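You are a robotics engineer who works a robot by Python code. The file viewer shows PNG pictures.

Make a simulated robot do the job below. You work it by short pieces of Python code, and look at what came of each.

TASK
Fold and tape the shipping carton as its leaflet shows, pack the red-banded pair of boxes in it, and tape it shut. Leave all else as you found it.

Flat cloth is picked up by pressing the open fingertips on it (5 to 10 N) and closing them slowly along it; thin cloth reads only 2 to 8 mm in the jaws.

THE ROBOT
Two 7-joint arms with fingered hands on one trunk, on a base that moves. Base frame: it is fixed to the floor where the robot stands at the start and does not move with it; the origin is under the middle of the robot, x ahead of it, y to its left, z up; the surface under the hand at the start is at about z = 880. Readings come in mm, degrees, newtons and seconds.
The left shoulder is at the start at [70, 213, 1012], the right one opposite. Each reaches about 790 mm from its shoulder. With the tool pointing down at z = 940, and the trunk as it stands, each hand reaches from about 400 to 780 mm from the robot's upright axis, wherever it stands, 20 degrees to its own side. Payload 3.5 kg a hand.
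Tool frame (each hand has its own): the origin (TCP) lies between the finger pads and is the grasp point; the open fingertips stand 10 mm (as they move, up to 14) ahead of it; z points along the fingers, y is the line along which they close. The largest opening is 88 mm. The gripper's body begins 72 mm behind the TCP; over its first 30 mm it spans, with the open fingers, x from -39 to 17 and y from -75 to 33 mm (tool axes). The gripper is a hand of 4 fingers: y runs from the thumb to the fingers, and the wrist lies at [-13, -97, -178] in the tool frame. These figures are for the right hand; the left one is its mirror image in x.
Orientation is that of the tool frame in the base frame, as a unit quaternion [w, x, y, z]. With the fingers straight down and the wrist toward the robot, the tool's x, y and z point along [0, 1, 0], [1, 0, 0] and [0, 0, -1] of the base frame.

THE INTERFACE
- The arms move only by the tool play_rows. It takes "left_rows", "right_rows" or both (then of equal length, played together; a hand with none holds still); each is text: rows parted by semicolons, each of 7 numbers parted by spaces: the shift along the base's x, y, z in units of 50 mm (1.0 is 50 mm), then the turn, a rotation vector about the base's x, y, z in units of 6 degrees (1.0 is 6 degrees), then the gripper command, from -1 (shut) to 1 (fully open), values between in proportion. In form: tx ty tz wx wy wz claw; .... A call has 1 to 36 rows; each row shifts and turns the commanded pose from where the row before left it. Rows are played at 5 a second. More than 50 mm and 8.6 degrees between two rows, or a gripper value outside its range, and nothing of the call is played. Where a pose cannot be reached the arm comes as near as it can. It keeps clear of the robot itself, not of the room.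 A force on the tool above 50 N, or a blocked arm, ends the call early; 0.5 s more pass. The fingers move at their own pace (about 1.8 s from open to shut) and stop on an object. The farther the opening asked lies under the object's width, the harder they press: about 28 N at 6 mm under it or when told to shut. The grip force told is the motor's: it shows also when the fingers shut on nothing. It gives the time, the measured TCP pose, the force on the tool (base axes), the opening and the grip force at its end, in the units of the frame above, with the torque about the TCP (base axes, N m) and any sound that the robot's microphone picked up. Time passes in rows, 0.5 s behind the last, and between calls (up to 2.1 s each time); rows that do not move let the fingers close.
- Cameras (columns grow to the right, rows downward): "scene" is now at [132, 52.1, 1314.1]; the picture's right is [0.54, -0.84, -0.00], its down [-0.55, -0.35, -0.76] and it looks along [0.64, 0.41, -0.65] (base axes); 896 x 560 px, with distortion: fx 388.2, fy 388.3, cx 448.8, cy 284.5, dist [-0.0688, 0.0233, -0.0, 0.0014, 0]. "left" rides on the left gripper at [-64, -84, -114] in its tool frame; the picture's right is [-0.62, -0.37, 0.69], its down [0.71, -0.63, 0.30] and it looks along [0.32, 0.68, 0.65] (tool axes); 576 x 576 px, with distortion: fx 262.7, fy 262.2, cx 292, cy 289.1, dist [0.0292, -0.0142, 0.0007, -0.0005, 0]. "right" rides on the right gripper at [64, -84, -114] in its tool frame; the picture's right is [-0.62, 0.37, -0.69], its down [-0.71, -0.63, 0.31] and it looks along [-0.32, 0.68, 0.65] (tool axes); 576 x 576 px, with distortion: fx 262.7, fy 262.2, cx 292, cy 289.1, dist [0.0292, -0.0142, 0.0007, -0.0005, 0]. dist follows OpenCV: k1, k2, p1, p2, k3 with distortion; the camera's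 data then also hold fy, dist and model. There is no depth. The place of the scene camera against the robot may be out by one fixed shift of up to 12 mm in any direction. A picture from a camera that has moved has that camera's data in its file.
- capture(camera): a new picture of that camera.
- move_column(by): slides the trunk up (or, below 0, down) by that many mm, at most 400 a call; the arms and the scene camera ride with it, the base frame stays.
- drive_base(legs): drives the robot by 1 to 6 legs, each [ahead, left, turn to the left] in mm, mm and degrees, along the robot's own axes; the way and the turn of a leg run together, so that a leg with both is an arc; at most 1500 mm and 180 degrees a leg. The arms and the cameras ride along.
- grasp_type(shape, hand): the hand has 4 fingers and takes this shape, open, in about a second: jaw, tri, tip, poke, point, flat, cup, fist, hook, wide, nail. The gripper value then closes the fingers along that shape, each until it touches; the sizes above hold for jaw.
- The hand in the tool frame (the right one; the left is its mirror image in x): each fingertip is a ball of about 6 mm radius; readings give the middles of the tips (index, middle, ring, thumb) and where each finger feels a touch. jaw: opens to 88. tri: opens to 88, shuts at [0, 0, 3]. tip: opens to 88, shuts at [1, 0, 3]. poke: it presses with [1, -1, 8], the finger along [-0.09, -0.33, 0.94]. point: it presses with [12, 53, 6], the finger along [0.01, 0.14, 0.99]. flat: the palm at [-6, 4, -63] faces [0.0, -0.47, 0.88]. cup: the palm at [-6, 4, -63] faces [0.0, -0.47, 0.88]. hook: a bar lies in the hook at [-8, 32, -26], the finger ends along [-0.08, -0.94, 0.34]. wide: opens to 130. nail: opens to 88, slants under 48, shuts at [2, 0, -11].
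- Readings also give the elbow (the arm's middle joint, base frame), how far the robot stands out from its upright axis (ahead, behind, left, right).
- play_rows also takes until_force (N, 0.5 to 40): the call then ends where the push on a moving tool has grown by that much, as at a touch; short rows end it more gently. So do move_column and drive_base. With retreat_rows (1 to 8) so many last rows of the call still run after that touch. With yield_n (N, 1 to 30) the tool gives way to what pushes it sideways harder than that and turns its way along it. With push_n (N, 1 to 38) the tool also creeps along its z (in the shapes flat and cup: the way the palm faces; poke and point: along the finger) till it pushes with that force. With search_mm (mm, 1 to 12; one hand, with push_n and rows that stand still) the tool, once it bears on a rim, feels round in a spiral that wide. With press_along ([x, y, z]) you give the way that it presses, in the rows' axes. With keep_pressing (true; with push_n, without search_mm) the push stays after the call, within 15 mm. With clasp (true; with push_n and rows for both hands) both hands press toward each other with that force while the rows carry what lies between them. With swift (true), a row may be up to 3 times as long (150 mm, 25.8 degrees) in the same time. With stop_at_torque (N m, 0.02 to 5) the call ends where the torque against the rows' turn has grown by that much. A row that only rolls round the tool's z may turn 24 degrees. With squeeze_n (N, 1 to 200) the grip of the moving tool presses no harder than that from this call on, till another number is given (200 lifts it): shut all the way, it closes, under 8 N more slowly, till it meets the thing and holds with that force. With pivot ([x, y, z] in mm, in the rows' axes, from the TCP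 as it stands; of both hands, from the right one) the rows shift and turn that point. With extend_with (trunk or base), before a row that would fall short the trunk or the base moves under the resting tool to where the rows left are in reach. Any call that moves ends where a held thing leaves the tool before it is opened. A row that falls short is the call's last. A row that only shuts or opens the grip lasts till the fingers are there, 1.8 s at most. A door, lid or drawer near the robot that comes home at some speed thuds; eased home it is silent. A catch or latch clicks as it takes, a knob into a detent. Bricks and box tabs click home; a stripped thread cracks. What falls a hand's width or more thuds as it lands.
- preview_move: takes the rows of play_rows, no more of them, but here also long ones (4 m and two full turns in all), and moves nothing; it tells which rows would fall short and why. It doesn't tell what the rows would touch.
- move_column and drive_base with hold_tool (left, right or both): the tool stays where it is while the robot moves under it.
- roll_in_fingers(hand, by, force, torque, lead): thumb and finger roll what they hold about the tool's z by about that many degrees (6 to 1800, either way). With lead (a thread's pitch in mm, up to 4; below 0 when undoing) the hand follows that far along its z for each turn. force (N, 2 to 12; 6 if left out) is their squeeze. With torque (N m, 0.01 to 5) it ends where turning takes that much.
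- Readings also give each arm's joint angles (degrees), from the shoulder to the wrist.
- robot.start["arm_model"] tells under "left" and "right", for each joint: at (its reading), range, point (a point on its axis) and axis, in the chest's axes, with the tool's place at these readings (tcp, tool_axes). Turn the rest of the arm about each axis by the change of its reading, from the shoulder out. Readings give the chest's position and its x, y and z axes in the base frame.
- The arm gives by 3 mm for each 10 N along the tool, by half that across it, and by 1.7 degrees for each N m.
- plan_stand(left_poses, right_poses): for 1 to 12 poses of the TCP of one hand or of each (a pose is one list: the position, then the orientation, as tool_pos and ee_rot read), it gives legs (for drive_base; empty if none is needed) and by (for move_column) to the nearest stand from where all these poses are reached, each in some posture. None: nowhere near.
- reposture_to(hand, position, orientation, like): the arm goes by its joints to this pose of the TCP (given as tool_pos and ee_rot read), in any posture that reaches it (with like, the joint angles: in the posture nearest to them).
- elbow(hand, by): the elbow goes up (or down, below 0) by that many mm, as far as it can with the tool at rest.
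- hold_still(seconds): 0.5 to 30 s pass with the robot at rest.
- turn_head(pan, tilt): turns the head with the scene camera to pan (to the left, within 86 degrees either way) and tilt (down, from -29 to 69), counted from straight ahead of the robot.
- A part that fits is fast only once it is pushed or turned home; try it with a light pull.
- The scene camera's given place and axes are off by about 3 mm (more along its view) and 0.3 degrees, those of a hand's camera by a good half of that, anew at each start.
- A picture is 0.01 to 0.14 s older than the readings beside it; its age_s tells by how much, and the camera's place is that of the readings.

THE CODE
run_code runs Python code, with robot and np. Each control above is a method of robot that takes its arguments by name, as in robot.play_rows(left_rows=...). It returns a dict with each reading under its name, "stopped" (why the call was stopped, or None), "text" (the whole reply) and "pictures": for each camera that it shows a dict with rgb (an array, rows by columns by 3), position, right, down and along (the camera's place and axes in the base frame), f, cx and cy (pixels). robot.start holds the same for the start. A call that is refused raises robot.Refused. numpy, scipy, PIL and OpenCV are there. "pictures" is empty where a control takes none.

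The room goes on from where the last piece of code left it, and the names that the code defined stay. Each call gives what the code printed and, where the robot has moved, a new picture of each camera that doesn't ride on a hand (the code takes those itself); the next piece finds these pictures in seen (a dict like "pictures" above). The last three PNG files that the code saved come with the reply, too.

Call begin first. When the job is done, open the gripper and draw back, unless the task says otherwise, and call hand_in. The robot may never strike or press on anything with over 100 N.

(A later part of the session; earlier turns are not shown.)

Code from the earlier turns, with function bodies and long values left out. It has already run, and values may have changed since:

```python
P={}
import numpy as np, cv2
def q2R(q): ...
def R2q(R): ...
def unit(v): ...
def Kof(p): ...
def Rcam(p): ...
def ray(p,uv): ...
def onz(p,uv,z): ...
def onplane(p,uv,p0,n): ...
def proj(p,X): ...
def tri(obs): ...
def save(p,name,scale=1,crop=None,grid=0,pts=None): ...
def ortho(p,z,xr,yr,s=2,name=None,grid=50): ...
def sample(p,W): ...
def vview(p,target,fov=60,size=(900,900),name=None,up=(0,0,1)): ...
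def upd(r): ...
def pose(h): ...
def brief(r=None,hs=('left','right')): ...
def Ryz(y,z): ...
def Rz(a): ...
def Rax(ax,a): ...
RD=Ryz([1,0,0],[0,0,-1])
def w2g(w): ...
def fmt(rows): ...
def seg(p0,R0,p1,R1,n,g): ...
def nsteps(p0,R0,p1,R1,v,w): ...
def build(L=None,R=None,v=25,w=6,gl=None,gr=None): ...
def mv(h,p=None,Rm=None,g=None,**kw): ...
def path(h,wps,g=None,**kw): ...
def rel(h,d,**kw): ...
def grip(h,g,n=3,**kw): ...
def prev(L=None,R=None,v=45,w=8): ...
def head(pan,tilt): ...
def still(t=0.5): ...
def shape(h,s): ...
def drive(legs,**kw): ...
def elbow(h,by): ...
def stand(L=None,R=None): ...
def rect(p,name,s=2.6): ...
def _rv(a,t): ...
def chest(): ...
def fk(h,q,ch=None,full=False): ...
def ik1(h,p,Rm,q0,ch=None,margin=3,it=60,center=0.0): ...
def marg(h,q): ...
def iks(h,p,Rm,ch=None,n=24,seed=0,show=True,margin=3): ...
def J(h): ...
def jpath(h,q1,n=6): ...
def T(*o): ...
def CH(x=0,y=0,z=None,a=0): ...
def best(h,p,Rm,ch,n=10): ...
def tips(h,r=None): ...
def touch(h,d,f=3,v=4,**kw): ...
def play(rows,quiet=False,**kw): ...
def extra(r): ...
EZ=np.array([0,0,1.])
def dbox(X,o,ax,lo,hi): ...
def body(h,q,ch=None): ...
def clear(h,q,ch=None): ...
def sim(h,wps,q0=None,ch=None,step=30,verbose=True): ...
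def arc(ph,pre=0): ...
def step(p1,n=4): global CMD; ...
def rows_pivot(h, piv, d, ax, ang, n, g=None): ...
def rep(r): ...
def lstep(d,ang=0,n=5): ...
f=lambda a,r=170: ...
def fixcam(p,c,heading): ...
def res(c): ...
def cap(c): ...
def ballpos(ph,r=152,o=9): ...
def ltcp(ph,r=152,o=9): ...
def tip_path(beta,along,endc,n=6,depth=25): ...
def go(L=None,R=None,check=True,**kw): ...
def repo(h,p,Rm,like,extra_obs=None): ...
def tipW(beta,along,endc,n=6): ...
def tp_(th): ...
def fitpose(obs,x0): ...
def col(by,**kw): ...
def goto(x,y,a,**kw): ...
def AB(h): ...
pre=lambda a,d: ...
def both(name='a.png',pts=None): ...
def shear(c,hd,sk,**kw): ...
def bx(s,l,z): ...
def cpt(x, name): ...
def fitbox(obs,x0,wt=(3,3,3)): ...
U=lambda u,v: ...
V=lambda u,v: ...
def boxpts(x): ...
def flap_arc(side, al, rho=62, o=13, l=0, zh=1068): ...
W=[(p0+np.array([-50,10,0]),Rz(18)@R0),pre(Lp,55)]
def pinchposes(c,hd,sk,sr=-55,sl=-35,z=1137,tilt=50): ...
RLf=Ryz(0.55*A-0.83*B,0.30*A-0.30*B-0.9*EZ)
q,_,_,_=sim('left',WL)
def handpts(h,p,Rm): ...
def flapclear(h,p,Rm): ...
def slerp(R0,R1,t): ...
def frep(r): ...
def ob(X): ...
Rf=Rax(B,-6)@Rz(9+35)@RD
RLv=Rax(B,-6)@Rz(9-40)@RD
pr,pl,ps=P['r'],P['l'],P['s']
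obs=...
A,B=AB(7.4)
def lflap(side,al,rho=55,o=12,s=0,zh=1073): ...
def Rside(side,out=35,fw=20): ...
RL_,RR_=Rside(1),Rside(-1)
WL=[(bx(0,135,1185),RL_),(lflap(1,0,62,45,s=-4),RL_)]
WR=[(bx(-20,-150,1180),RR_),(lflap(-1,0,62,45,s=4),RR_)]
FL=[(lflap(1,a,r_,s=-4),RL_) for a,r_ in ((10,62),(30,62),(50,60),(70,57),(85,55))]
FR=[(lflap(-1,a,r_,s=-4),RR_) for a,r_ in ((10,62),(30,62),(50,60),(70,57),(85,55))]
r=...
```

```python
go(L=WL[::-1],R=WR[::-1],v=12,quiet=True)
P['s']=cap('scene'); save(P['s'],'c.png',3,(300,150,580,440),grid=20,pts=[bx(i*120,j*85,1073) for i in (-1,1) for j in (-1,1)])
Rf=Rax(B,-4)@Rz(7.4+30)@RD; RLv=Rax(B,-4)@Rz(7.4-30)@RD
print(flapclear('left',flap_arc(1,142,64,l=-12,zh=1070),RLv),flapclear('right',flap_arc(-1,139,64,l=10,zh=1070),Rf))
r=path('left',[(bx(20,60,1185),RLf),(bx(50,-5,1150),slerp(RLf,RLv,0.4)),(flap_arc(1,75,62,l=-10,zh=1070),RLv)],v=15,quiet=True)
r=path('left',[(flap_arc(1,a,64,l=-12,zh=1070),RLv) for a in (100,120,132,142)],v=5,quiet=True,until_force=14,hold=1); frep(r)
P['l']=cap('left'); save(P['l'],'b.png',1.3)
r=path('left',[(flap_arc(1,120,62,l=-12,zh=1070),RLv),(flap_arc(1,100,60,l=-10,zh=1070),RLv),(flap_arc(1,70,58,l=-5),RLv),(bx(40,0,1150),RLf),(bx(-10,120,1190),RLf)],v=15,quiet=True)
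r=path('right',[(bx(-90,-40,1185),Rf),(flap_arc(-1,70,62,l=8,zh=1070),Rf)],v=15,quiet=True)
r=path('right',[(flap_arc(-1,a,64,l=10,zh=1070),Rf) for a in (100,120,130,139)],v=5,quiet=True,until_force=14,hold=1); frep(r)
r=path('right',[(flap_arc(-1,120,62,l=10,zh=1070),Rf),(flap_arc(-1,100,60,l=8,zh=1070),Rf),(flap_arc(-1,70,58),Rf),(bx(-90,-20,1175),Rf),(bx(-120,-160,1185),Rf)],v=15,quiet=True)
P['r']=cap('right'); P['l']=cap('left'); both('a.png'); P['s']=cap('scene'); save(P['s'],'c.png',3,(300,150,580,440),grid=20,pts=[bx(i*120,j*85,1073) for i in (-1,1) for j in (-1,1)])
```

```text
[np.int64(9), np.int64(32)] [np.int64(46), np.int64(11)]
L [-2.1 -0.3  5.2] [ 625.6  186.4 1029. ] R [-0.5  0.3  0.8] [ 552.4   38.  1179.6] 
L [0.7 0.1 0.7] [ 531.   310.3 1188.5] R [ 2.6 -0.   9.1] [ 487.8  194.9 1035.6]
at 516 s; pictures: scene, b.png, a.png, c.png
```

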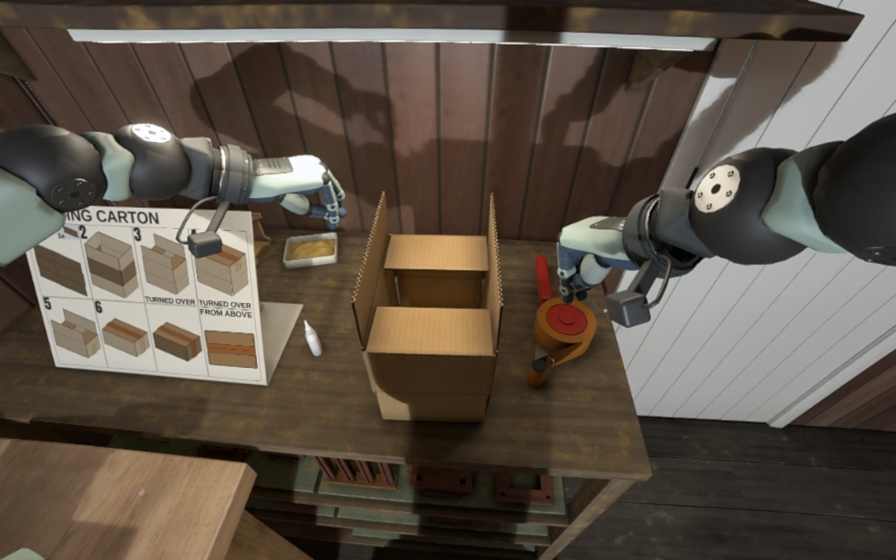

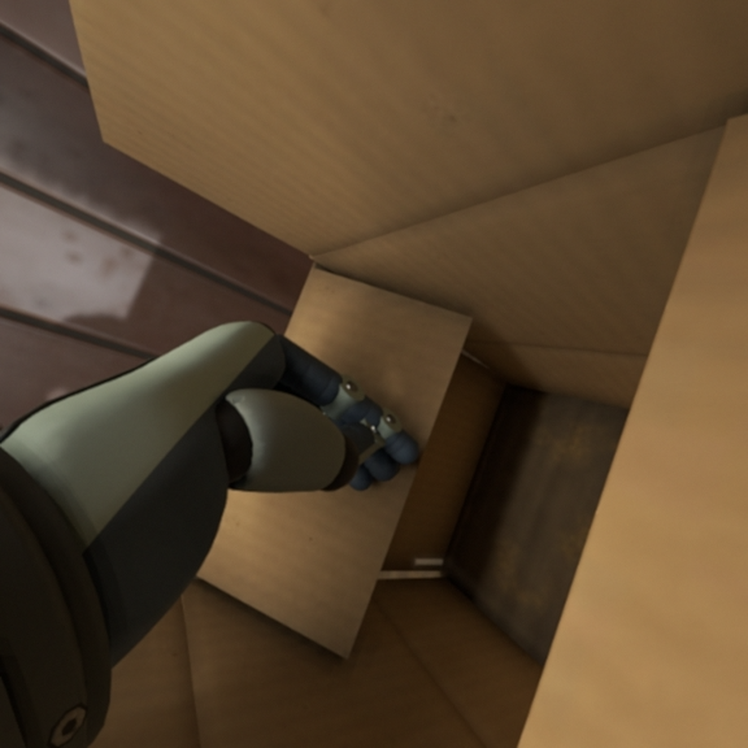

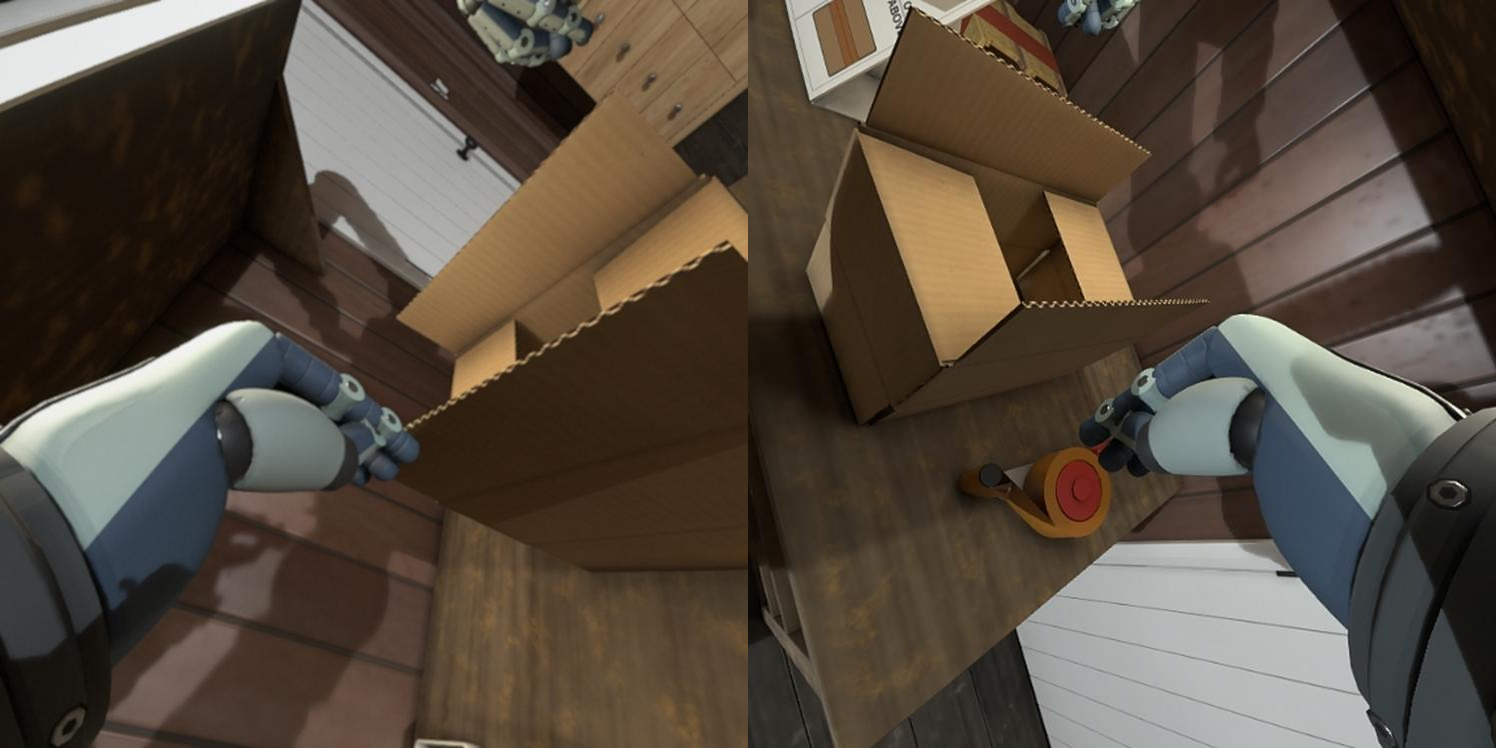

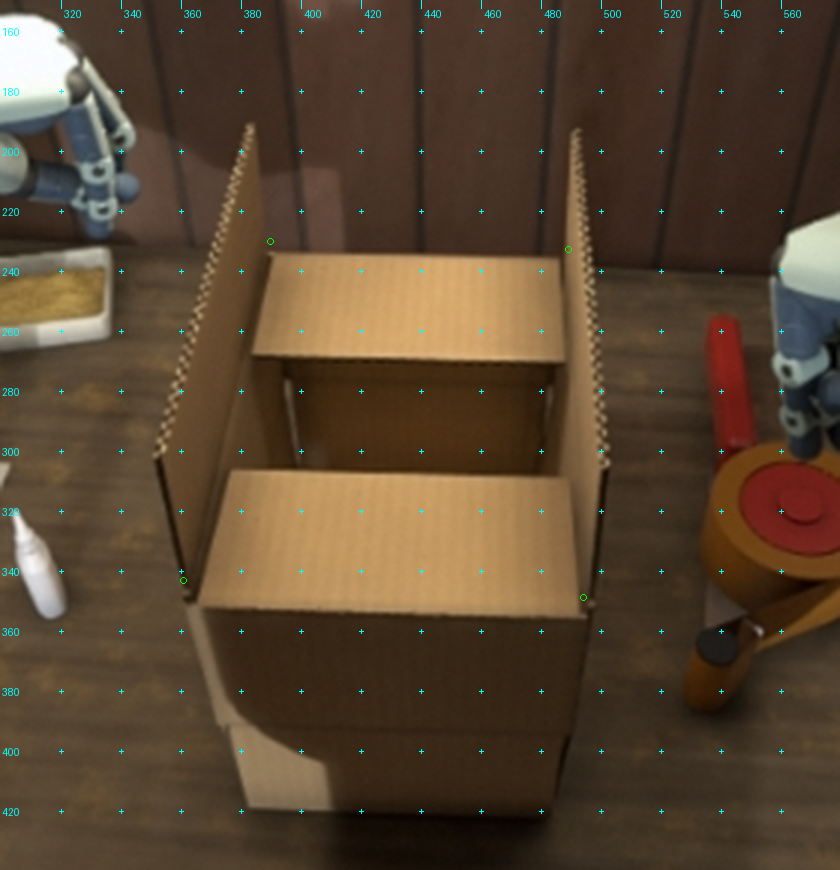

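```python
pr,pl,ps=P['r'],P['l'],P['s']
obs=[(ps,(-1,1,1071),(362,349)),(ps,(-1,-1,1071),(497,351)),(ps,(-1,1,965),(373.5,391.5)),(ps,(-1,-1,965),(490,394.5)),(ps,(1,1,1071),(389,233)),(ps,(1,-1,1071),(488,235)),
     (pr,(-1,1,1071),U(863,124)),(pr,(-1,-1,1071),U(949,366)),(pr,(1,1,1071),U(1099,203)),(pl,(1,-1,1071),V(455,356)),(pl,(-1,-1,1071),V(704,175)),(pl,(1,1,1071),V(440,502))]
BX=fitbox(obs,[560,190,8,0,0,0,0])
A,B=AB(BX[2]); BC=np.array([BX[0],BX[1],0.])
RL_,RR_=Rside(1),Rside(-1)
WL=[(bx(0,135,1185),RL_),(lflap(1,0,62,40,s=-4),RL_)]; WR=[(bx(-20,-150,1180),RR_),(lflap(-1,0,62,40,s=-4),RR_)]
FL=[(lflap(1,a,r_,s=-4),RL_) for a,r_ in ((10,62),(30,62),(50,60),(70,57),(83,55))]; FR=[(lflap(-1,a,r_,s=-4),RR_) for a,r_ in ((10,62),(30,62),(50,60),(70,57),(83,55))]
go(L=WL,R=WR,v=20,quiet=True)
for i in range(5):
    r=go(L=FL[i],R=FR[i],v=6,hold=1,quiet=True,until_force=16)
    F=np.array(r['left_contact_force']); G=np.array(r['right_contact_force']); print('L',np.array([F@A,F@B,F[2]]),'R',np.array([G@A,G@B,G[2]]))
    if r['stopped']: break
P['r']=cap('right'); P['l']=cap('left'); both('b.png')
```

```text
box [548.8 189.6   8.7   0.2   0.1   0.3   2.1] res [0, -2, 0, 0, 0, -1, 0, 0, -1, -1, 0, -1, -1, 1, 2, 0, -1, 0, 1, 1, 2, 0, 0, -2]
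L [0.1 2.8 0.7] R [-1.4 -2.8  0.8]
L [-0.3  7.4  0.1] R [ 1.6 -6.9  0.6]
L [0.8 4.7 4.4] R [ 1.7 -4.4  4.5]
L [0.9 2.7 5.3] R [-0.9 -0.3  5.3]
L [-1.8  2.2  5.3] R [ 1.1 -2.5  4.6]
at 532 s; pictures: scene, b.png
```

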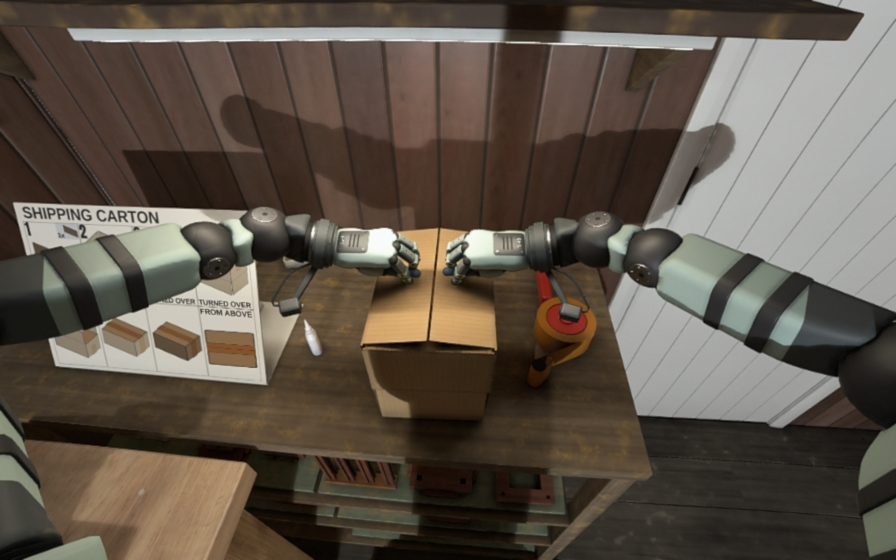

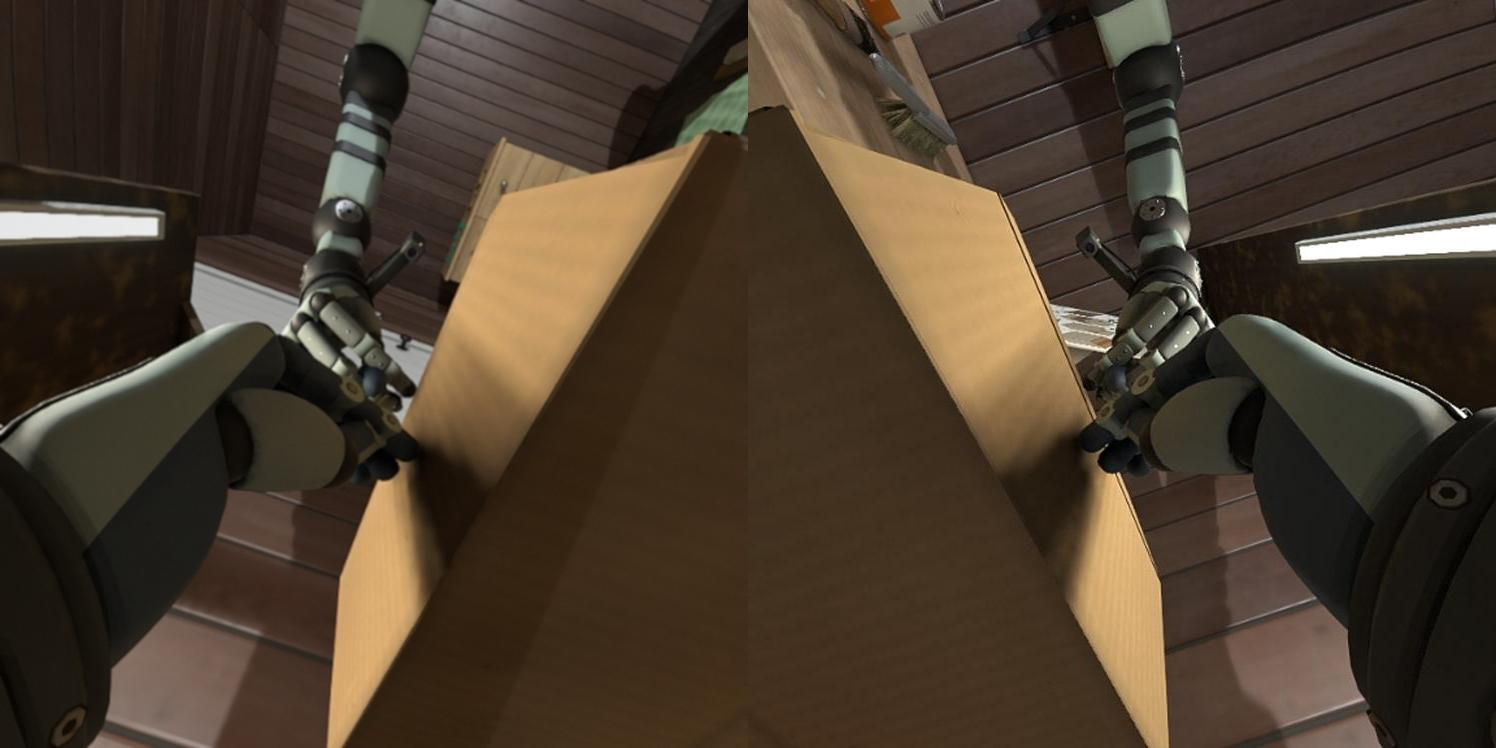

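```python
for i in range(8):
    r=play({'left':[[0,0,-3/50,0,0,0,-1]]+[[0]*6+[-1]]*2,'right':[[0,0,-3/50,0,0,0,-1]]+[[0]*6+[-1]]*2},quiet=True)
    F=np.array(r['left_mean force']); G=np.array(r['right_mean force']); print('L',np.array([F@A,F@B,F[2]]),round(tips('left')[:,2].min(),1),'R',np.array([G@A,G@B,G[2]]),round(tips('right')[:,2].min(),1))
    if max(F[2],G[2])>11: break
P['s']=cap('scene'); save(P['s'],'a.png',3,(300,150,580,440))
go(L=[FL[4],FL[3],FL[2],(lflap(1,30,65,25),RL_),(bx(0,140,1160),RL_)],R=[FR[4],FR[3],FR[2],(lflap(-1,30,65,25),RR_),(bx(-20,-150,1160),RR_)],v=10,quiet=True)
P['r']=cap('right'); P['l']=cap('left'); both('b.png'); P['s']=cap('scene'); save(P['s'],'c.png',3,(300,150,580,440),grid=20,pts=[bx(i*120,j*85,1073) for i in (-1,1) for j in (-1,1)])
```

```text
L [-0.3 -0.8  4.3] 1082.7 R [0.4 0.7 4. ] 1084.4
L [ 0.8 -0.2  3.6] 1079.0 R [ 0.1 -0.1  3.9] 1080.5
L [0.9 1.  7. ] 1078.7 R [ 1.7 -0.4  3.5] 1078.1
L [ 2.7  0.8 10. ] 1078.8 R [ 0.6 -0.9  7.5] 1076.7
L [ 1.2  1.8 12.8] 1078.5 R [ 2.4 -1.1 11. ] 1077.5
at 545 s; pictures: scene, a.png, b.png, c.png
```

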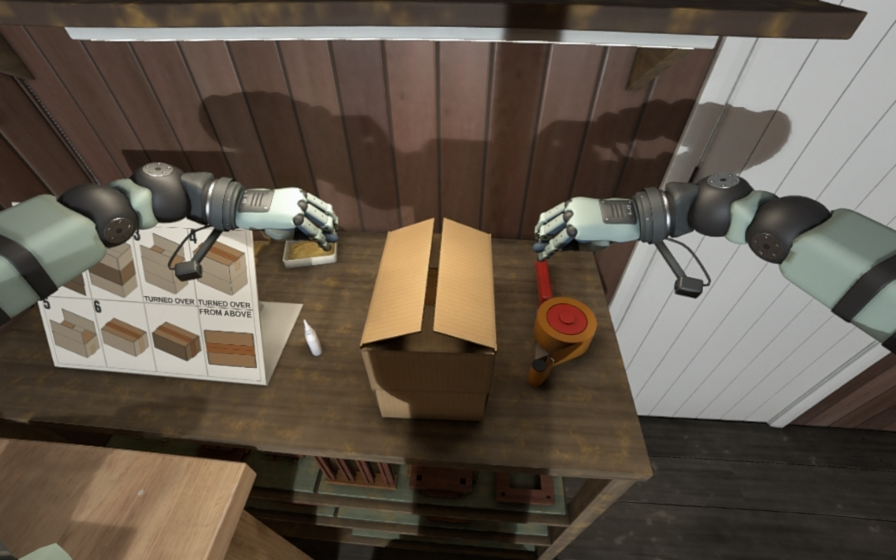

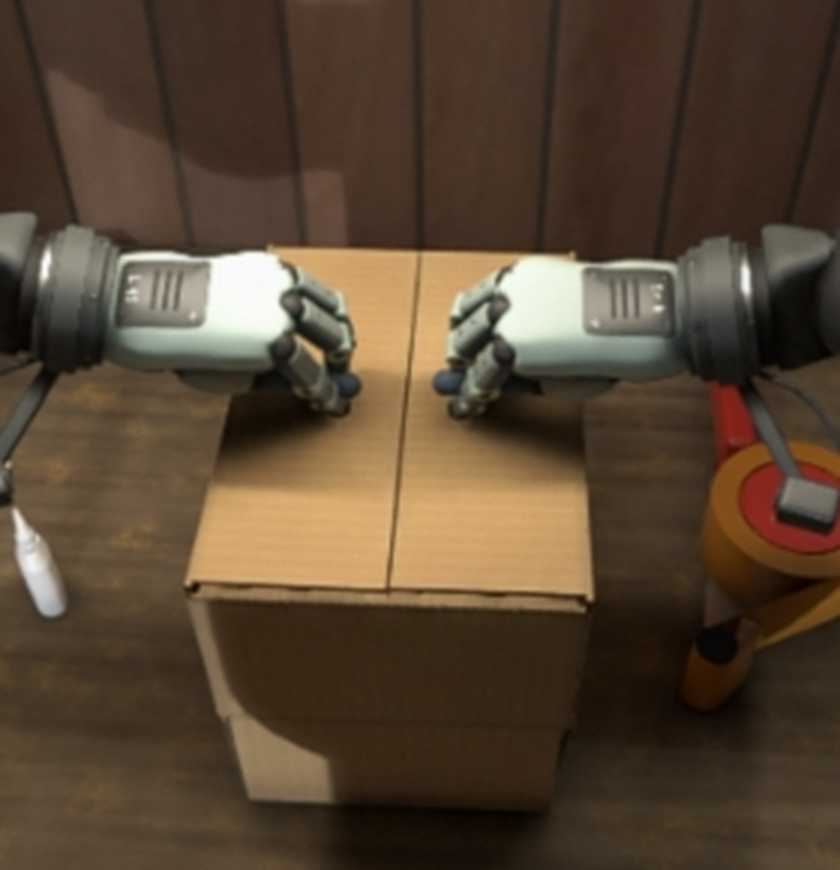

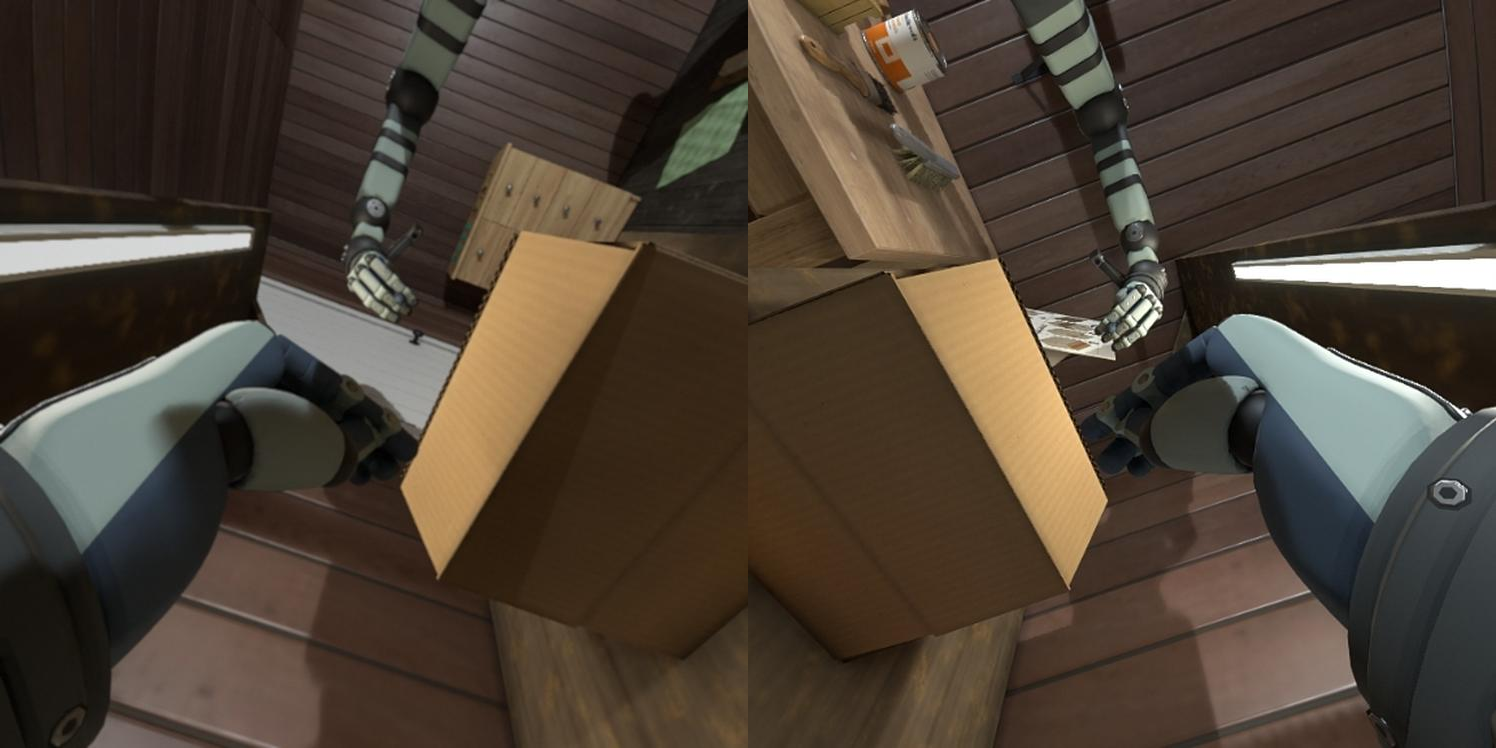

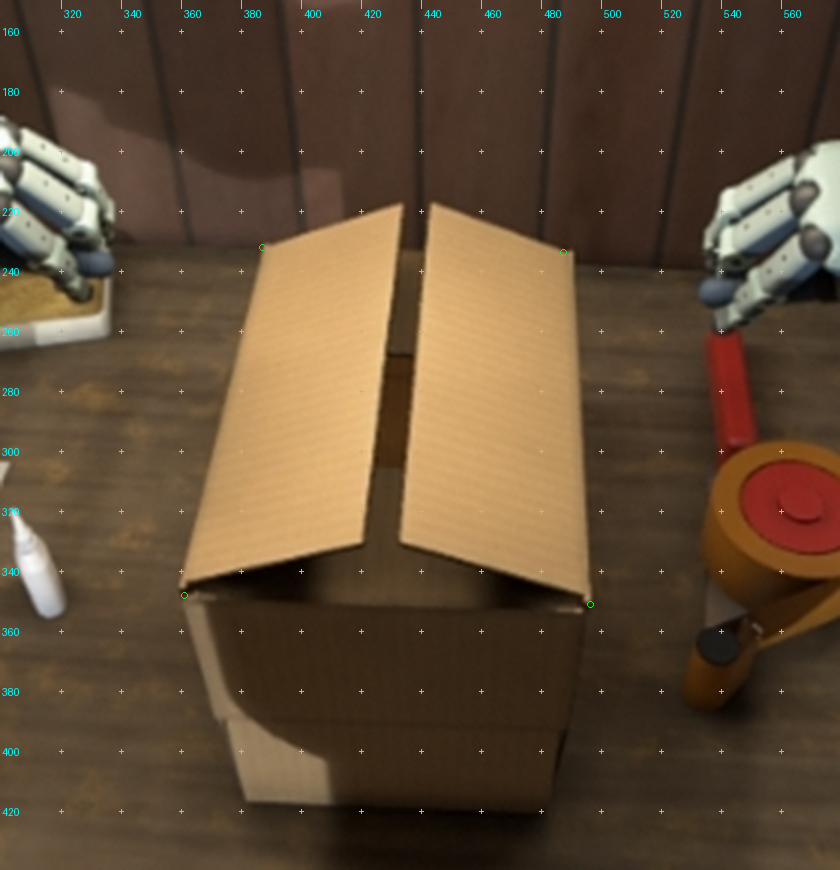

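```python
mv('left',(450,380,1170),None,quiet=True)
mv('right',(520,-60,1150),Rz(90)@RD,quiet=True)
goto(55,35,0)
col(-50) if False else None
r=shape('right','wide'); print(r['right_fingertips'])
HUB=np.array([634,-36.1,0]); R120=Rz(115)@RD
W=[(HUB+EZ*1010,Rz(100)@RD),(HUB+EZ*960,R120)]
q,_,_,_=sim('right',W+[(HUB+EZ*895,R120)]); sim('right',[(HUB+EZ*895+[0,-15,0],Rz(a)@RD) for a in (70,25,-20)],q)
path('right',W,v=20)
P['r']=cap('right'); save(P['r'],'a.png',1.4,pts=[HUB+EZ*939])
```

```text
Traceback (most recent call last):
  File "code92", line 4, in <module>
    goto(55,35,0)
    ~~~~^^^^^^^^^
  File "code66", line 20, in goto
    if bad: raise RuntimeError(f'{h} clearance {bad}')
            ^^^^^^^^^^^^^^^^^^^^^^^^^^^^^^^^^^^^^^^^^^
RuntimeError: right clearance {'shelf': 21}
at 551 s; pictures: scene
```

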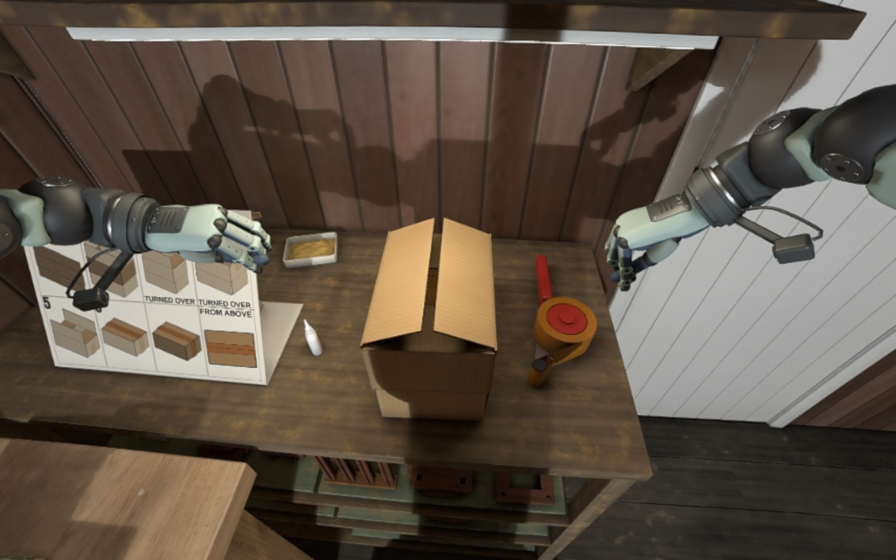

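```python
mv('right',(540,-20,1040),Rz(80)@RD,quiet=True)
goto(55,35,0)
r=shape('right','wide'); print(r['right_fingertips'])
HUB=np.array([634,-36.1,0]); R120=Rz(115)@RD
W=[(HUB+EZ*1010,Rz(100)@RD),(HUB+EZ*960,R120)]
q,_,_,_=sim('right',W+[(HUB+EZ*895,R120)]); sim('right',[(HUB+EZ*895+[0,-15,0],Rz(a)@RD) for a in (70,25,-20)],q)
path('right',W,v=20)
P['r']=cap('right'); save(P['r'],'a.png',1.4,pts=[HUB+EZ*939])
```

```text
> stops so far: 2
base [57.1, 39.6, -0.1] None
[[6.1, 68.4, -9.7], [-9.8, 66.1, -8.2], [-24.0, 66.7, -11.3], [-1.2, -68.9, -9.8]]
 sim right: err 0 margin 27 q [92, 4, 35, 35, 6, -73, -118] elb [ 421. -180. 1186.] {}
 sim right: err 0 margin 18 q [100, 9, 60, 82, 66, 24, 4] elb [ 418. -197. 1234.] {}
   > stops so far: 2
 R pos [633.4 -35.6 961.2] y [-0.42, 0.91, 0.0] z [-0.0, 0.0, -1.0] F [0.2, -0.5, -1.1] T [0.0, -0.01, 0.0] w 129.2 g 0.1 J [102, 6, 39, 44, 15, -74, -121]
at 560 s; pictures: scene, a.png
```

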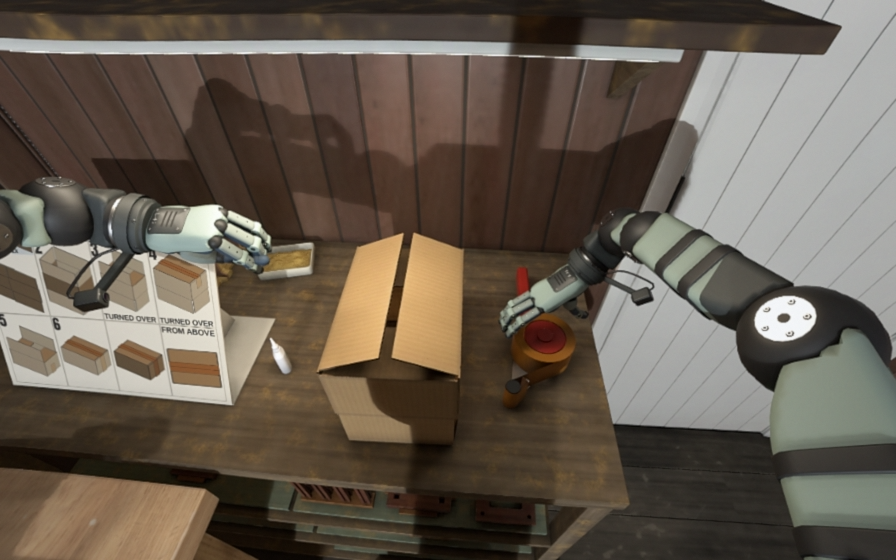

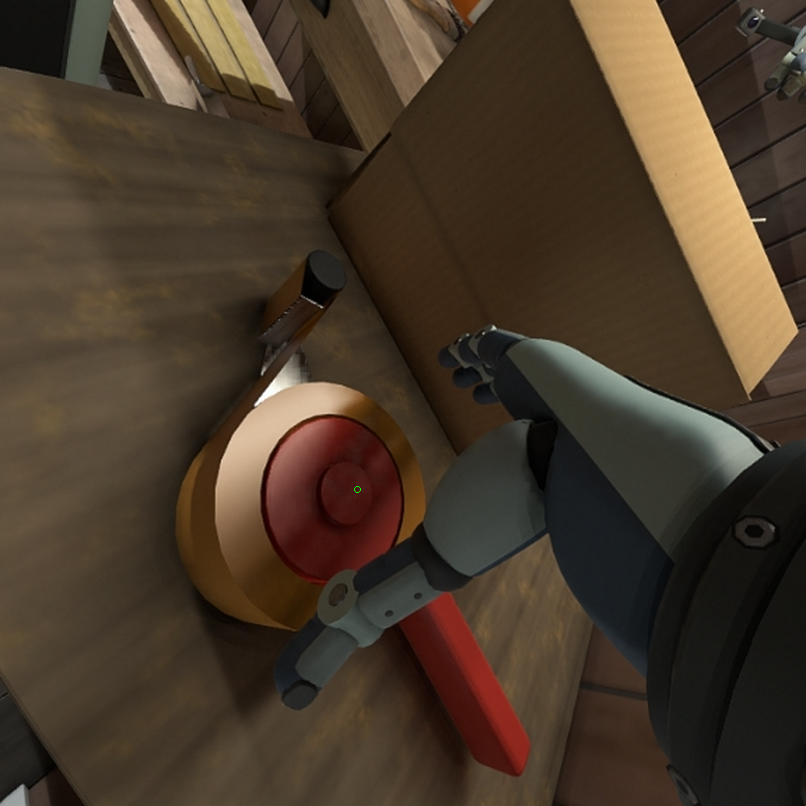

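```python
pr=P['r']; h1=onz(pr,(343/1.4,493/1.4),939); ro=onz(pr,(325/1.4,271/1.4),933.5); print(h1,ro)
HUB=np.array([h1[0],h1[1],0]); c=HUB+R120[:,0]*4
mv('right',c+EZ*945,R120,quiet=True)
r=touch('right',(0,0,-40),3,v=5); print(tips('right'))
rel('right',(0,0,2),quiet=True)
grip('right',-1,6); print(tips('right'))
p0,R0=pose('right'); Q=Rz(-20)
mv('right',HUB+Q@(p0-HUB)+[0,-8,0],Q@R0,w=3,hold=2)
P['r']=cap('right'); save(P['r'],'a.png',1.4)
```

```text
[632.6 -43.6 939. ] [523.7   8.1 933.5]
   > stops so far: 2
   > stopped in row 8 (right hand): the force on the tool changed by as much as was asked; the commanded pose now lies on the row's line, as far along as the tool got
 R pos [629.2 -46.4 914.9] y [-0.43, 0.9, -0.01] z [0.0, -0.01, -1.0] F [0.6, 0.7, 0.0] T [0.0, 0.01, 0.03] w 129.2 g 0.1 J [98, 8, 37, 46, 12, -70, -122]
[[ 594.7   15.1  926.2]
 [ 606.9   22.2  924.6]
 [ 619.    27.7  929. ]
 [ 658.5 -110.7  928.6]]
   > left_mean force: [-0.24, 0.03, 0.09]
   > right_mean force: [-0.64, 0.97, 2.31]
   > right_touch: [[4.6, 48.7, -15.5], [-10.0, 51.0, 0.9], [-21.5, 51.6, -5.2], [0.1, -52.9, -15.0]]
   > stops so far: 2
 R pos [627.  -44.1 918.7] y [-0.43, 0.9, 0.0] z [0.0, 0.0, -1.0] F [-1.2, 3.0, 3.3] T [0.38, 0.21, -0.05] w 101.0 g 28.1 J [99, 8, 38, 46, 12, -70, -122]
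[[598.6   0.3 919.9]
 [611.8   8.2 917.8]
 [625.   15.8 921.5]
 [652.2 -98.2 921.7]]
   > left_mean force: [0.14, -0.06, -0.06]
   > right_mean force: [-1.19, 0.75, 4.62]
   > right_touch: [[5.1, 48.0, -14.0], [-9.7, 50.2, 1.5], [-21.6, 50.5, -5.2], [0.9, -53.2, -15.0]]
   > stops so far: 2
 R pos [628.1 -51.4 920. ] y [-0.1, 1.0, 0.01] z [0.0, 0.01, -1.0] F [-0.3, 0.0, 5.8] T [0.45, -0.05, 0.26] w 100.2 g 28.0 J [102, 18, 45, 62, 16, -51, -111]
at 569 s; pictures: scene, a.png
```

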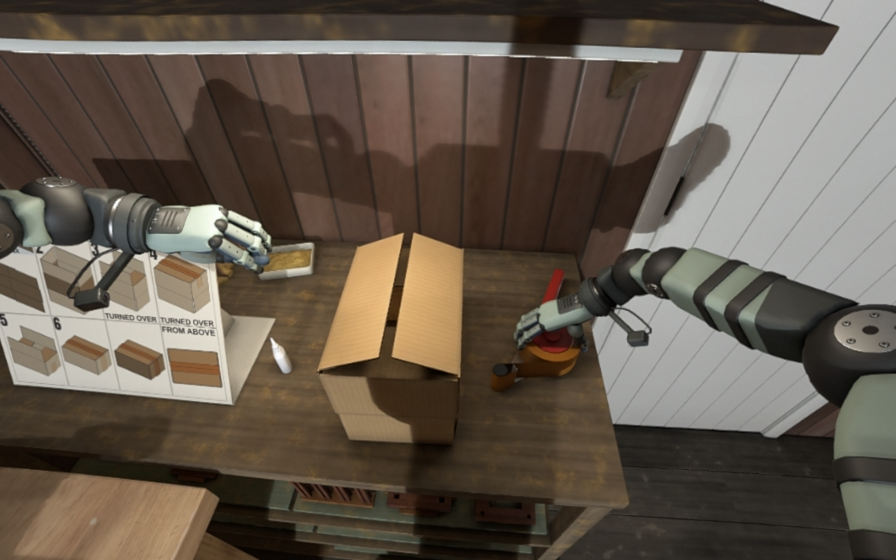

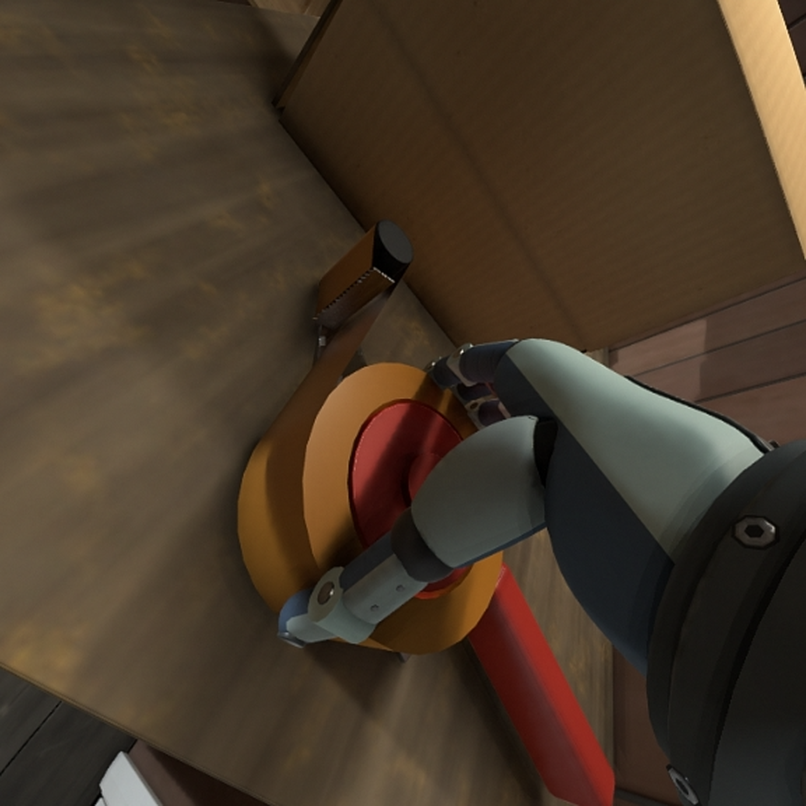

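```python
for dz in (5,5,5):
    rel('right',(0,0,dz),quiet=True); r=still(1.0); print(r['right_tool_pos'],r['right_contact_force'],r['right_wrist_torque'],r['right_width'])
rel('right',(0,0,-9),quiet=True); r=still(); print(r['right_tool_pos'],r['right_contact_force'],r['right_wrist_torque'])
p0,R0=pose('right'); yaw=np.degrees(np.arctan2(R0[1,1],R0[0,1]))
W=[(np.array([632,-55,p0[2]]),Rz(a)@RD) for a in (60,20,-18)]
path('right',W,w=4,hold=2)
P['s']=cap('scene'); ortho(P['s'],930,(400,880),(-280,200),1.8,'a.png')
```

```text
[628.2, -50.9, 922.7] [-0.8, -0.1, -2.5] [0.11, 0.0, -0.02] 99.7
[628.4, -51.9, 924.8] [0.5, -0.3, -4.5] [0.01, 0.11, -0.03] 98.9
[628.5, -50.7, 930.3] [-0.4, 0.0, -4.6] [-0.02, 0.13, -0.01] 98.9
[627.8, -51.2, 920.7] [0.4, 0.5, -1.9] [0.07, -0.02, 0.0]
   > left_mean force: [0.31, 0.03, 0.08]
   > right_mean force: [0.25, 0.55, -3.15]
   > right_touch: [[3.6, 47.2, -11.3], [-9.8, 48.8, 2.4], [-23.3, 50.0, -5.1], [-0.2, -54.1, -12.8]]
   > stops so far: 2
 R pos [632.1 -54.8 921.7] y [0.95, -0.3, 0.01] z [0.01, -0.0, -1.0] F [0.3, 0.2, -3.0] T [0.0, -0.02, -0.02] w 97.4 g 28.0 J [102, 13, 64, 87, 69, 25, 2]
at 581 s; pictures: scene, a.png
```

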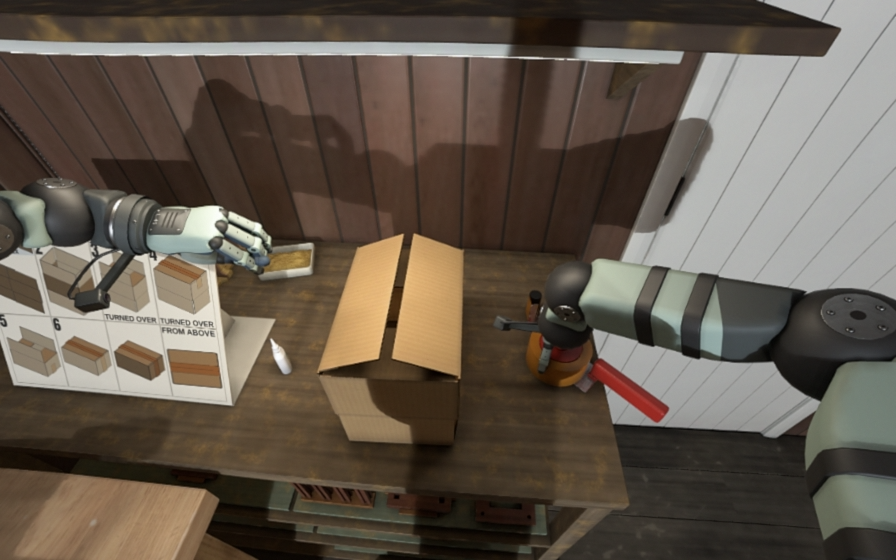

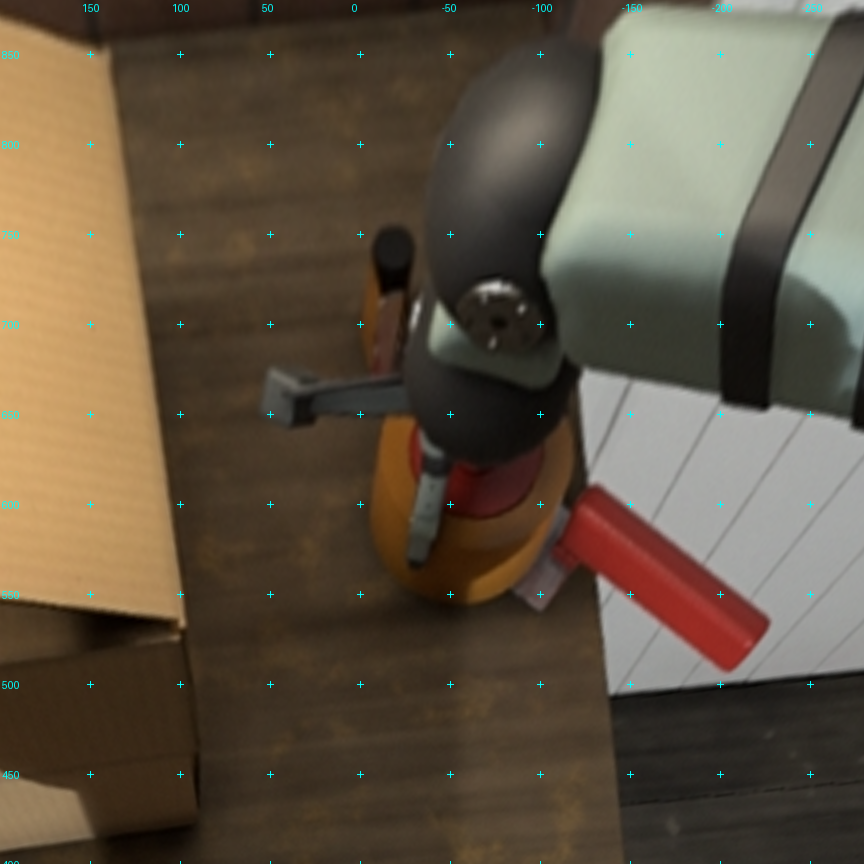

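```python
rel('right',(0,0,-3),quiet=True); print(still()['right_contact_force'])
grip('right',1,6,quiet=True)
p0,R0=pose('right')
path('right',[(p0+EZ*55,R0),(p0+EZ*55,Rz(60)@RD),(p0+EZ*50,Rz(125)@RD)],w=7,quiet=True)
P['r']=cap('right'); save(P['r'],'a.png',1.4,pts=[[p0[0],p0[1],939]]); ortho(P['r'],934,(480,800),(-250,60),3,'b.png',grid=20)
```

```text
[-1.9, -0.1, 3.6]
at 590 s; pictures: scene, a.png, b.png
```

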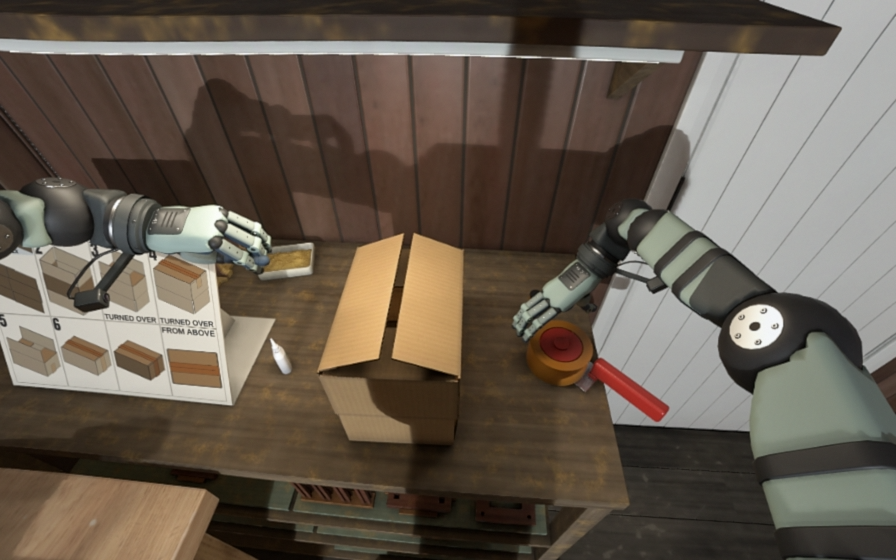

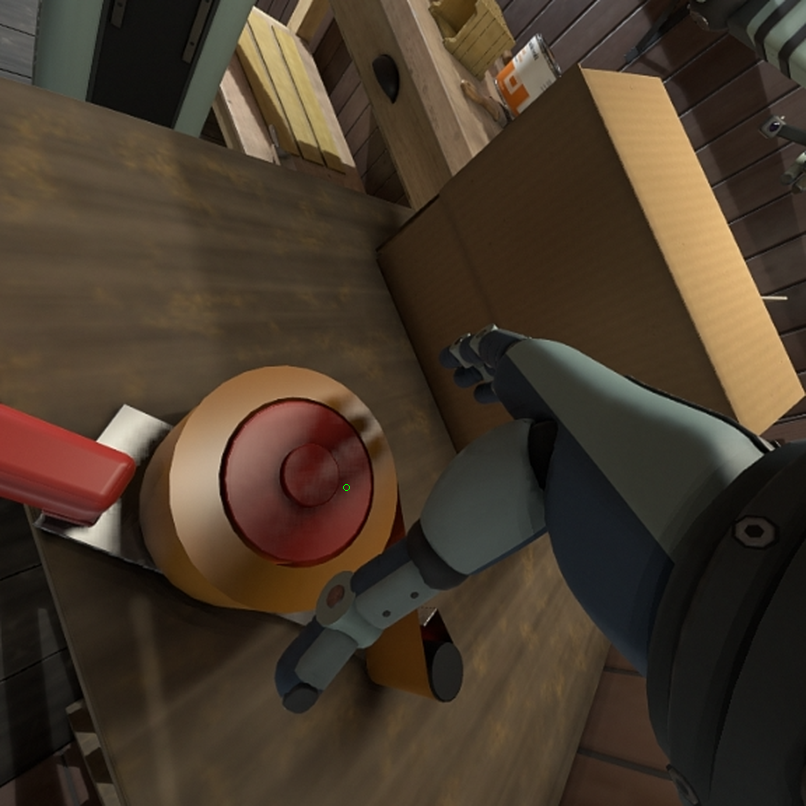

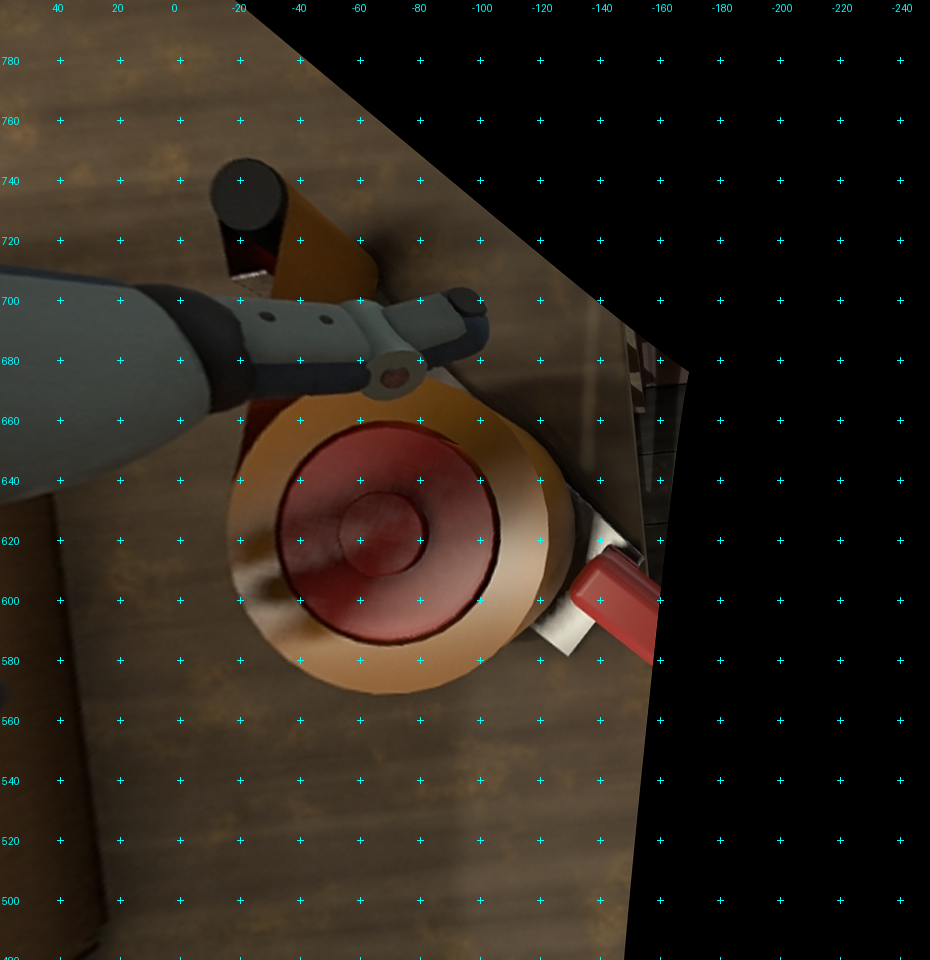

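```python
def rollgrab(hub,yaw):
    Rm=Rz(yaw)@RD; c=np.array([hub[0],hub[1],0])+Rm[:,0]*5
    mv('right',c+EZ*950,Rm,quiet=True)
    r=rel('right',(0,0,-33),v=6,until_force=4,quiet=True); print('z',pose('right')[0][2])
    grip('right',-1,6,quiet=True); rel('right',(0,0,4),quiet=True); r=still(); print(r['right_contact_force'],r['right_width'])
def rollturn(hub,dest,ang,n=3):
    p0,R0=pose('right'); hub=np.array([hub[0],hub[1],0.]); d=np.array([dest[0],dest[1],0.])-hub
    path('right',[(hub+d*t+Rz(ang*t)@(p0-hub),Rz(ang*t)@R0) for t in np.linspace(0,1,n+1)[1:]],w=4,v=12,hold=2)
def rolldrop():
    rel('right',(0,0,-4),quiet=True); print(still()['right_contact_force']); grip('right',1,6,quiet=True); rel('right',(0,0,60),quiet=True)
rollgrab((622,-69),125); rollturn((622,-69),(687,-23),-91); rolldrop()
shape('right','jaw')
mv('right',(600,-20,975),Rz(50)@RD)
P['r']=cap('right'); save(P['r'],'a.png',1.4); P['s']=cap('scene'); ortho(P['s'],926,(460,820),(-220,160),2.6,'b.png',grid=20)
```

```text
z 918.3
[-1.0, 1.1, -0.1] 111.2
   > left_mean force: [0.05, 0.14, 0.02]
   > right_mean force: [-0.09, -0.79, 4.44]
   > right_touch: [[5.3, 44.1, -11.2], [-8.4, 47.9, 2.9], [-23.2, 46.1, -0.1], [0.5, -57.3, -11.2]]
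   > stops so far: 2
 R pos [685.5 -16.1 923.4] y [0.83, 0.55, -0.0] z [0.0, -0.01, -1.0] F [1.5, -1.0, 4.8] T [-0.1, 0.2, 0.15] w 94.5 g 27.8 J [100, 17, 60, 72, 33, -2, -62]
[-0.1, -0.4, 9.9]
   > stops so far: 2
 R pos [598.1 -17.1 974.6] y [0.64, 0.77, 0.01] z [-0.0, 0.01, -1.0] F [-0.7, -0.7, 0.1] T [-0.02, -0.02, 0.02] w 79.6 g 0.1 J [110, 30, 60, 97, 33, -4, -69]
at 610 s; pictures: scene, a.png, b.png
```

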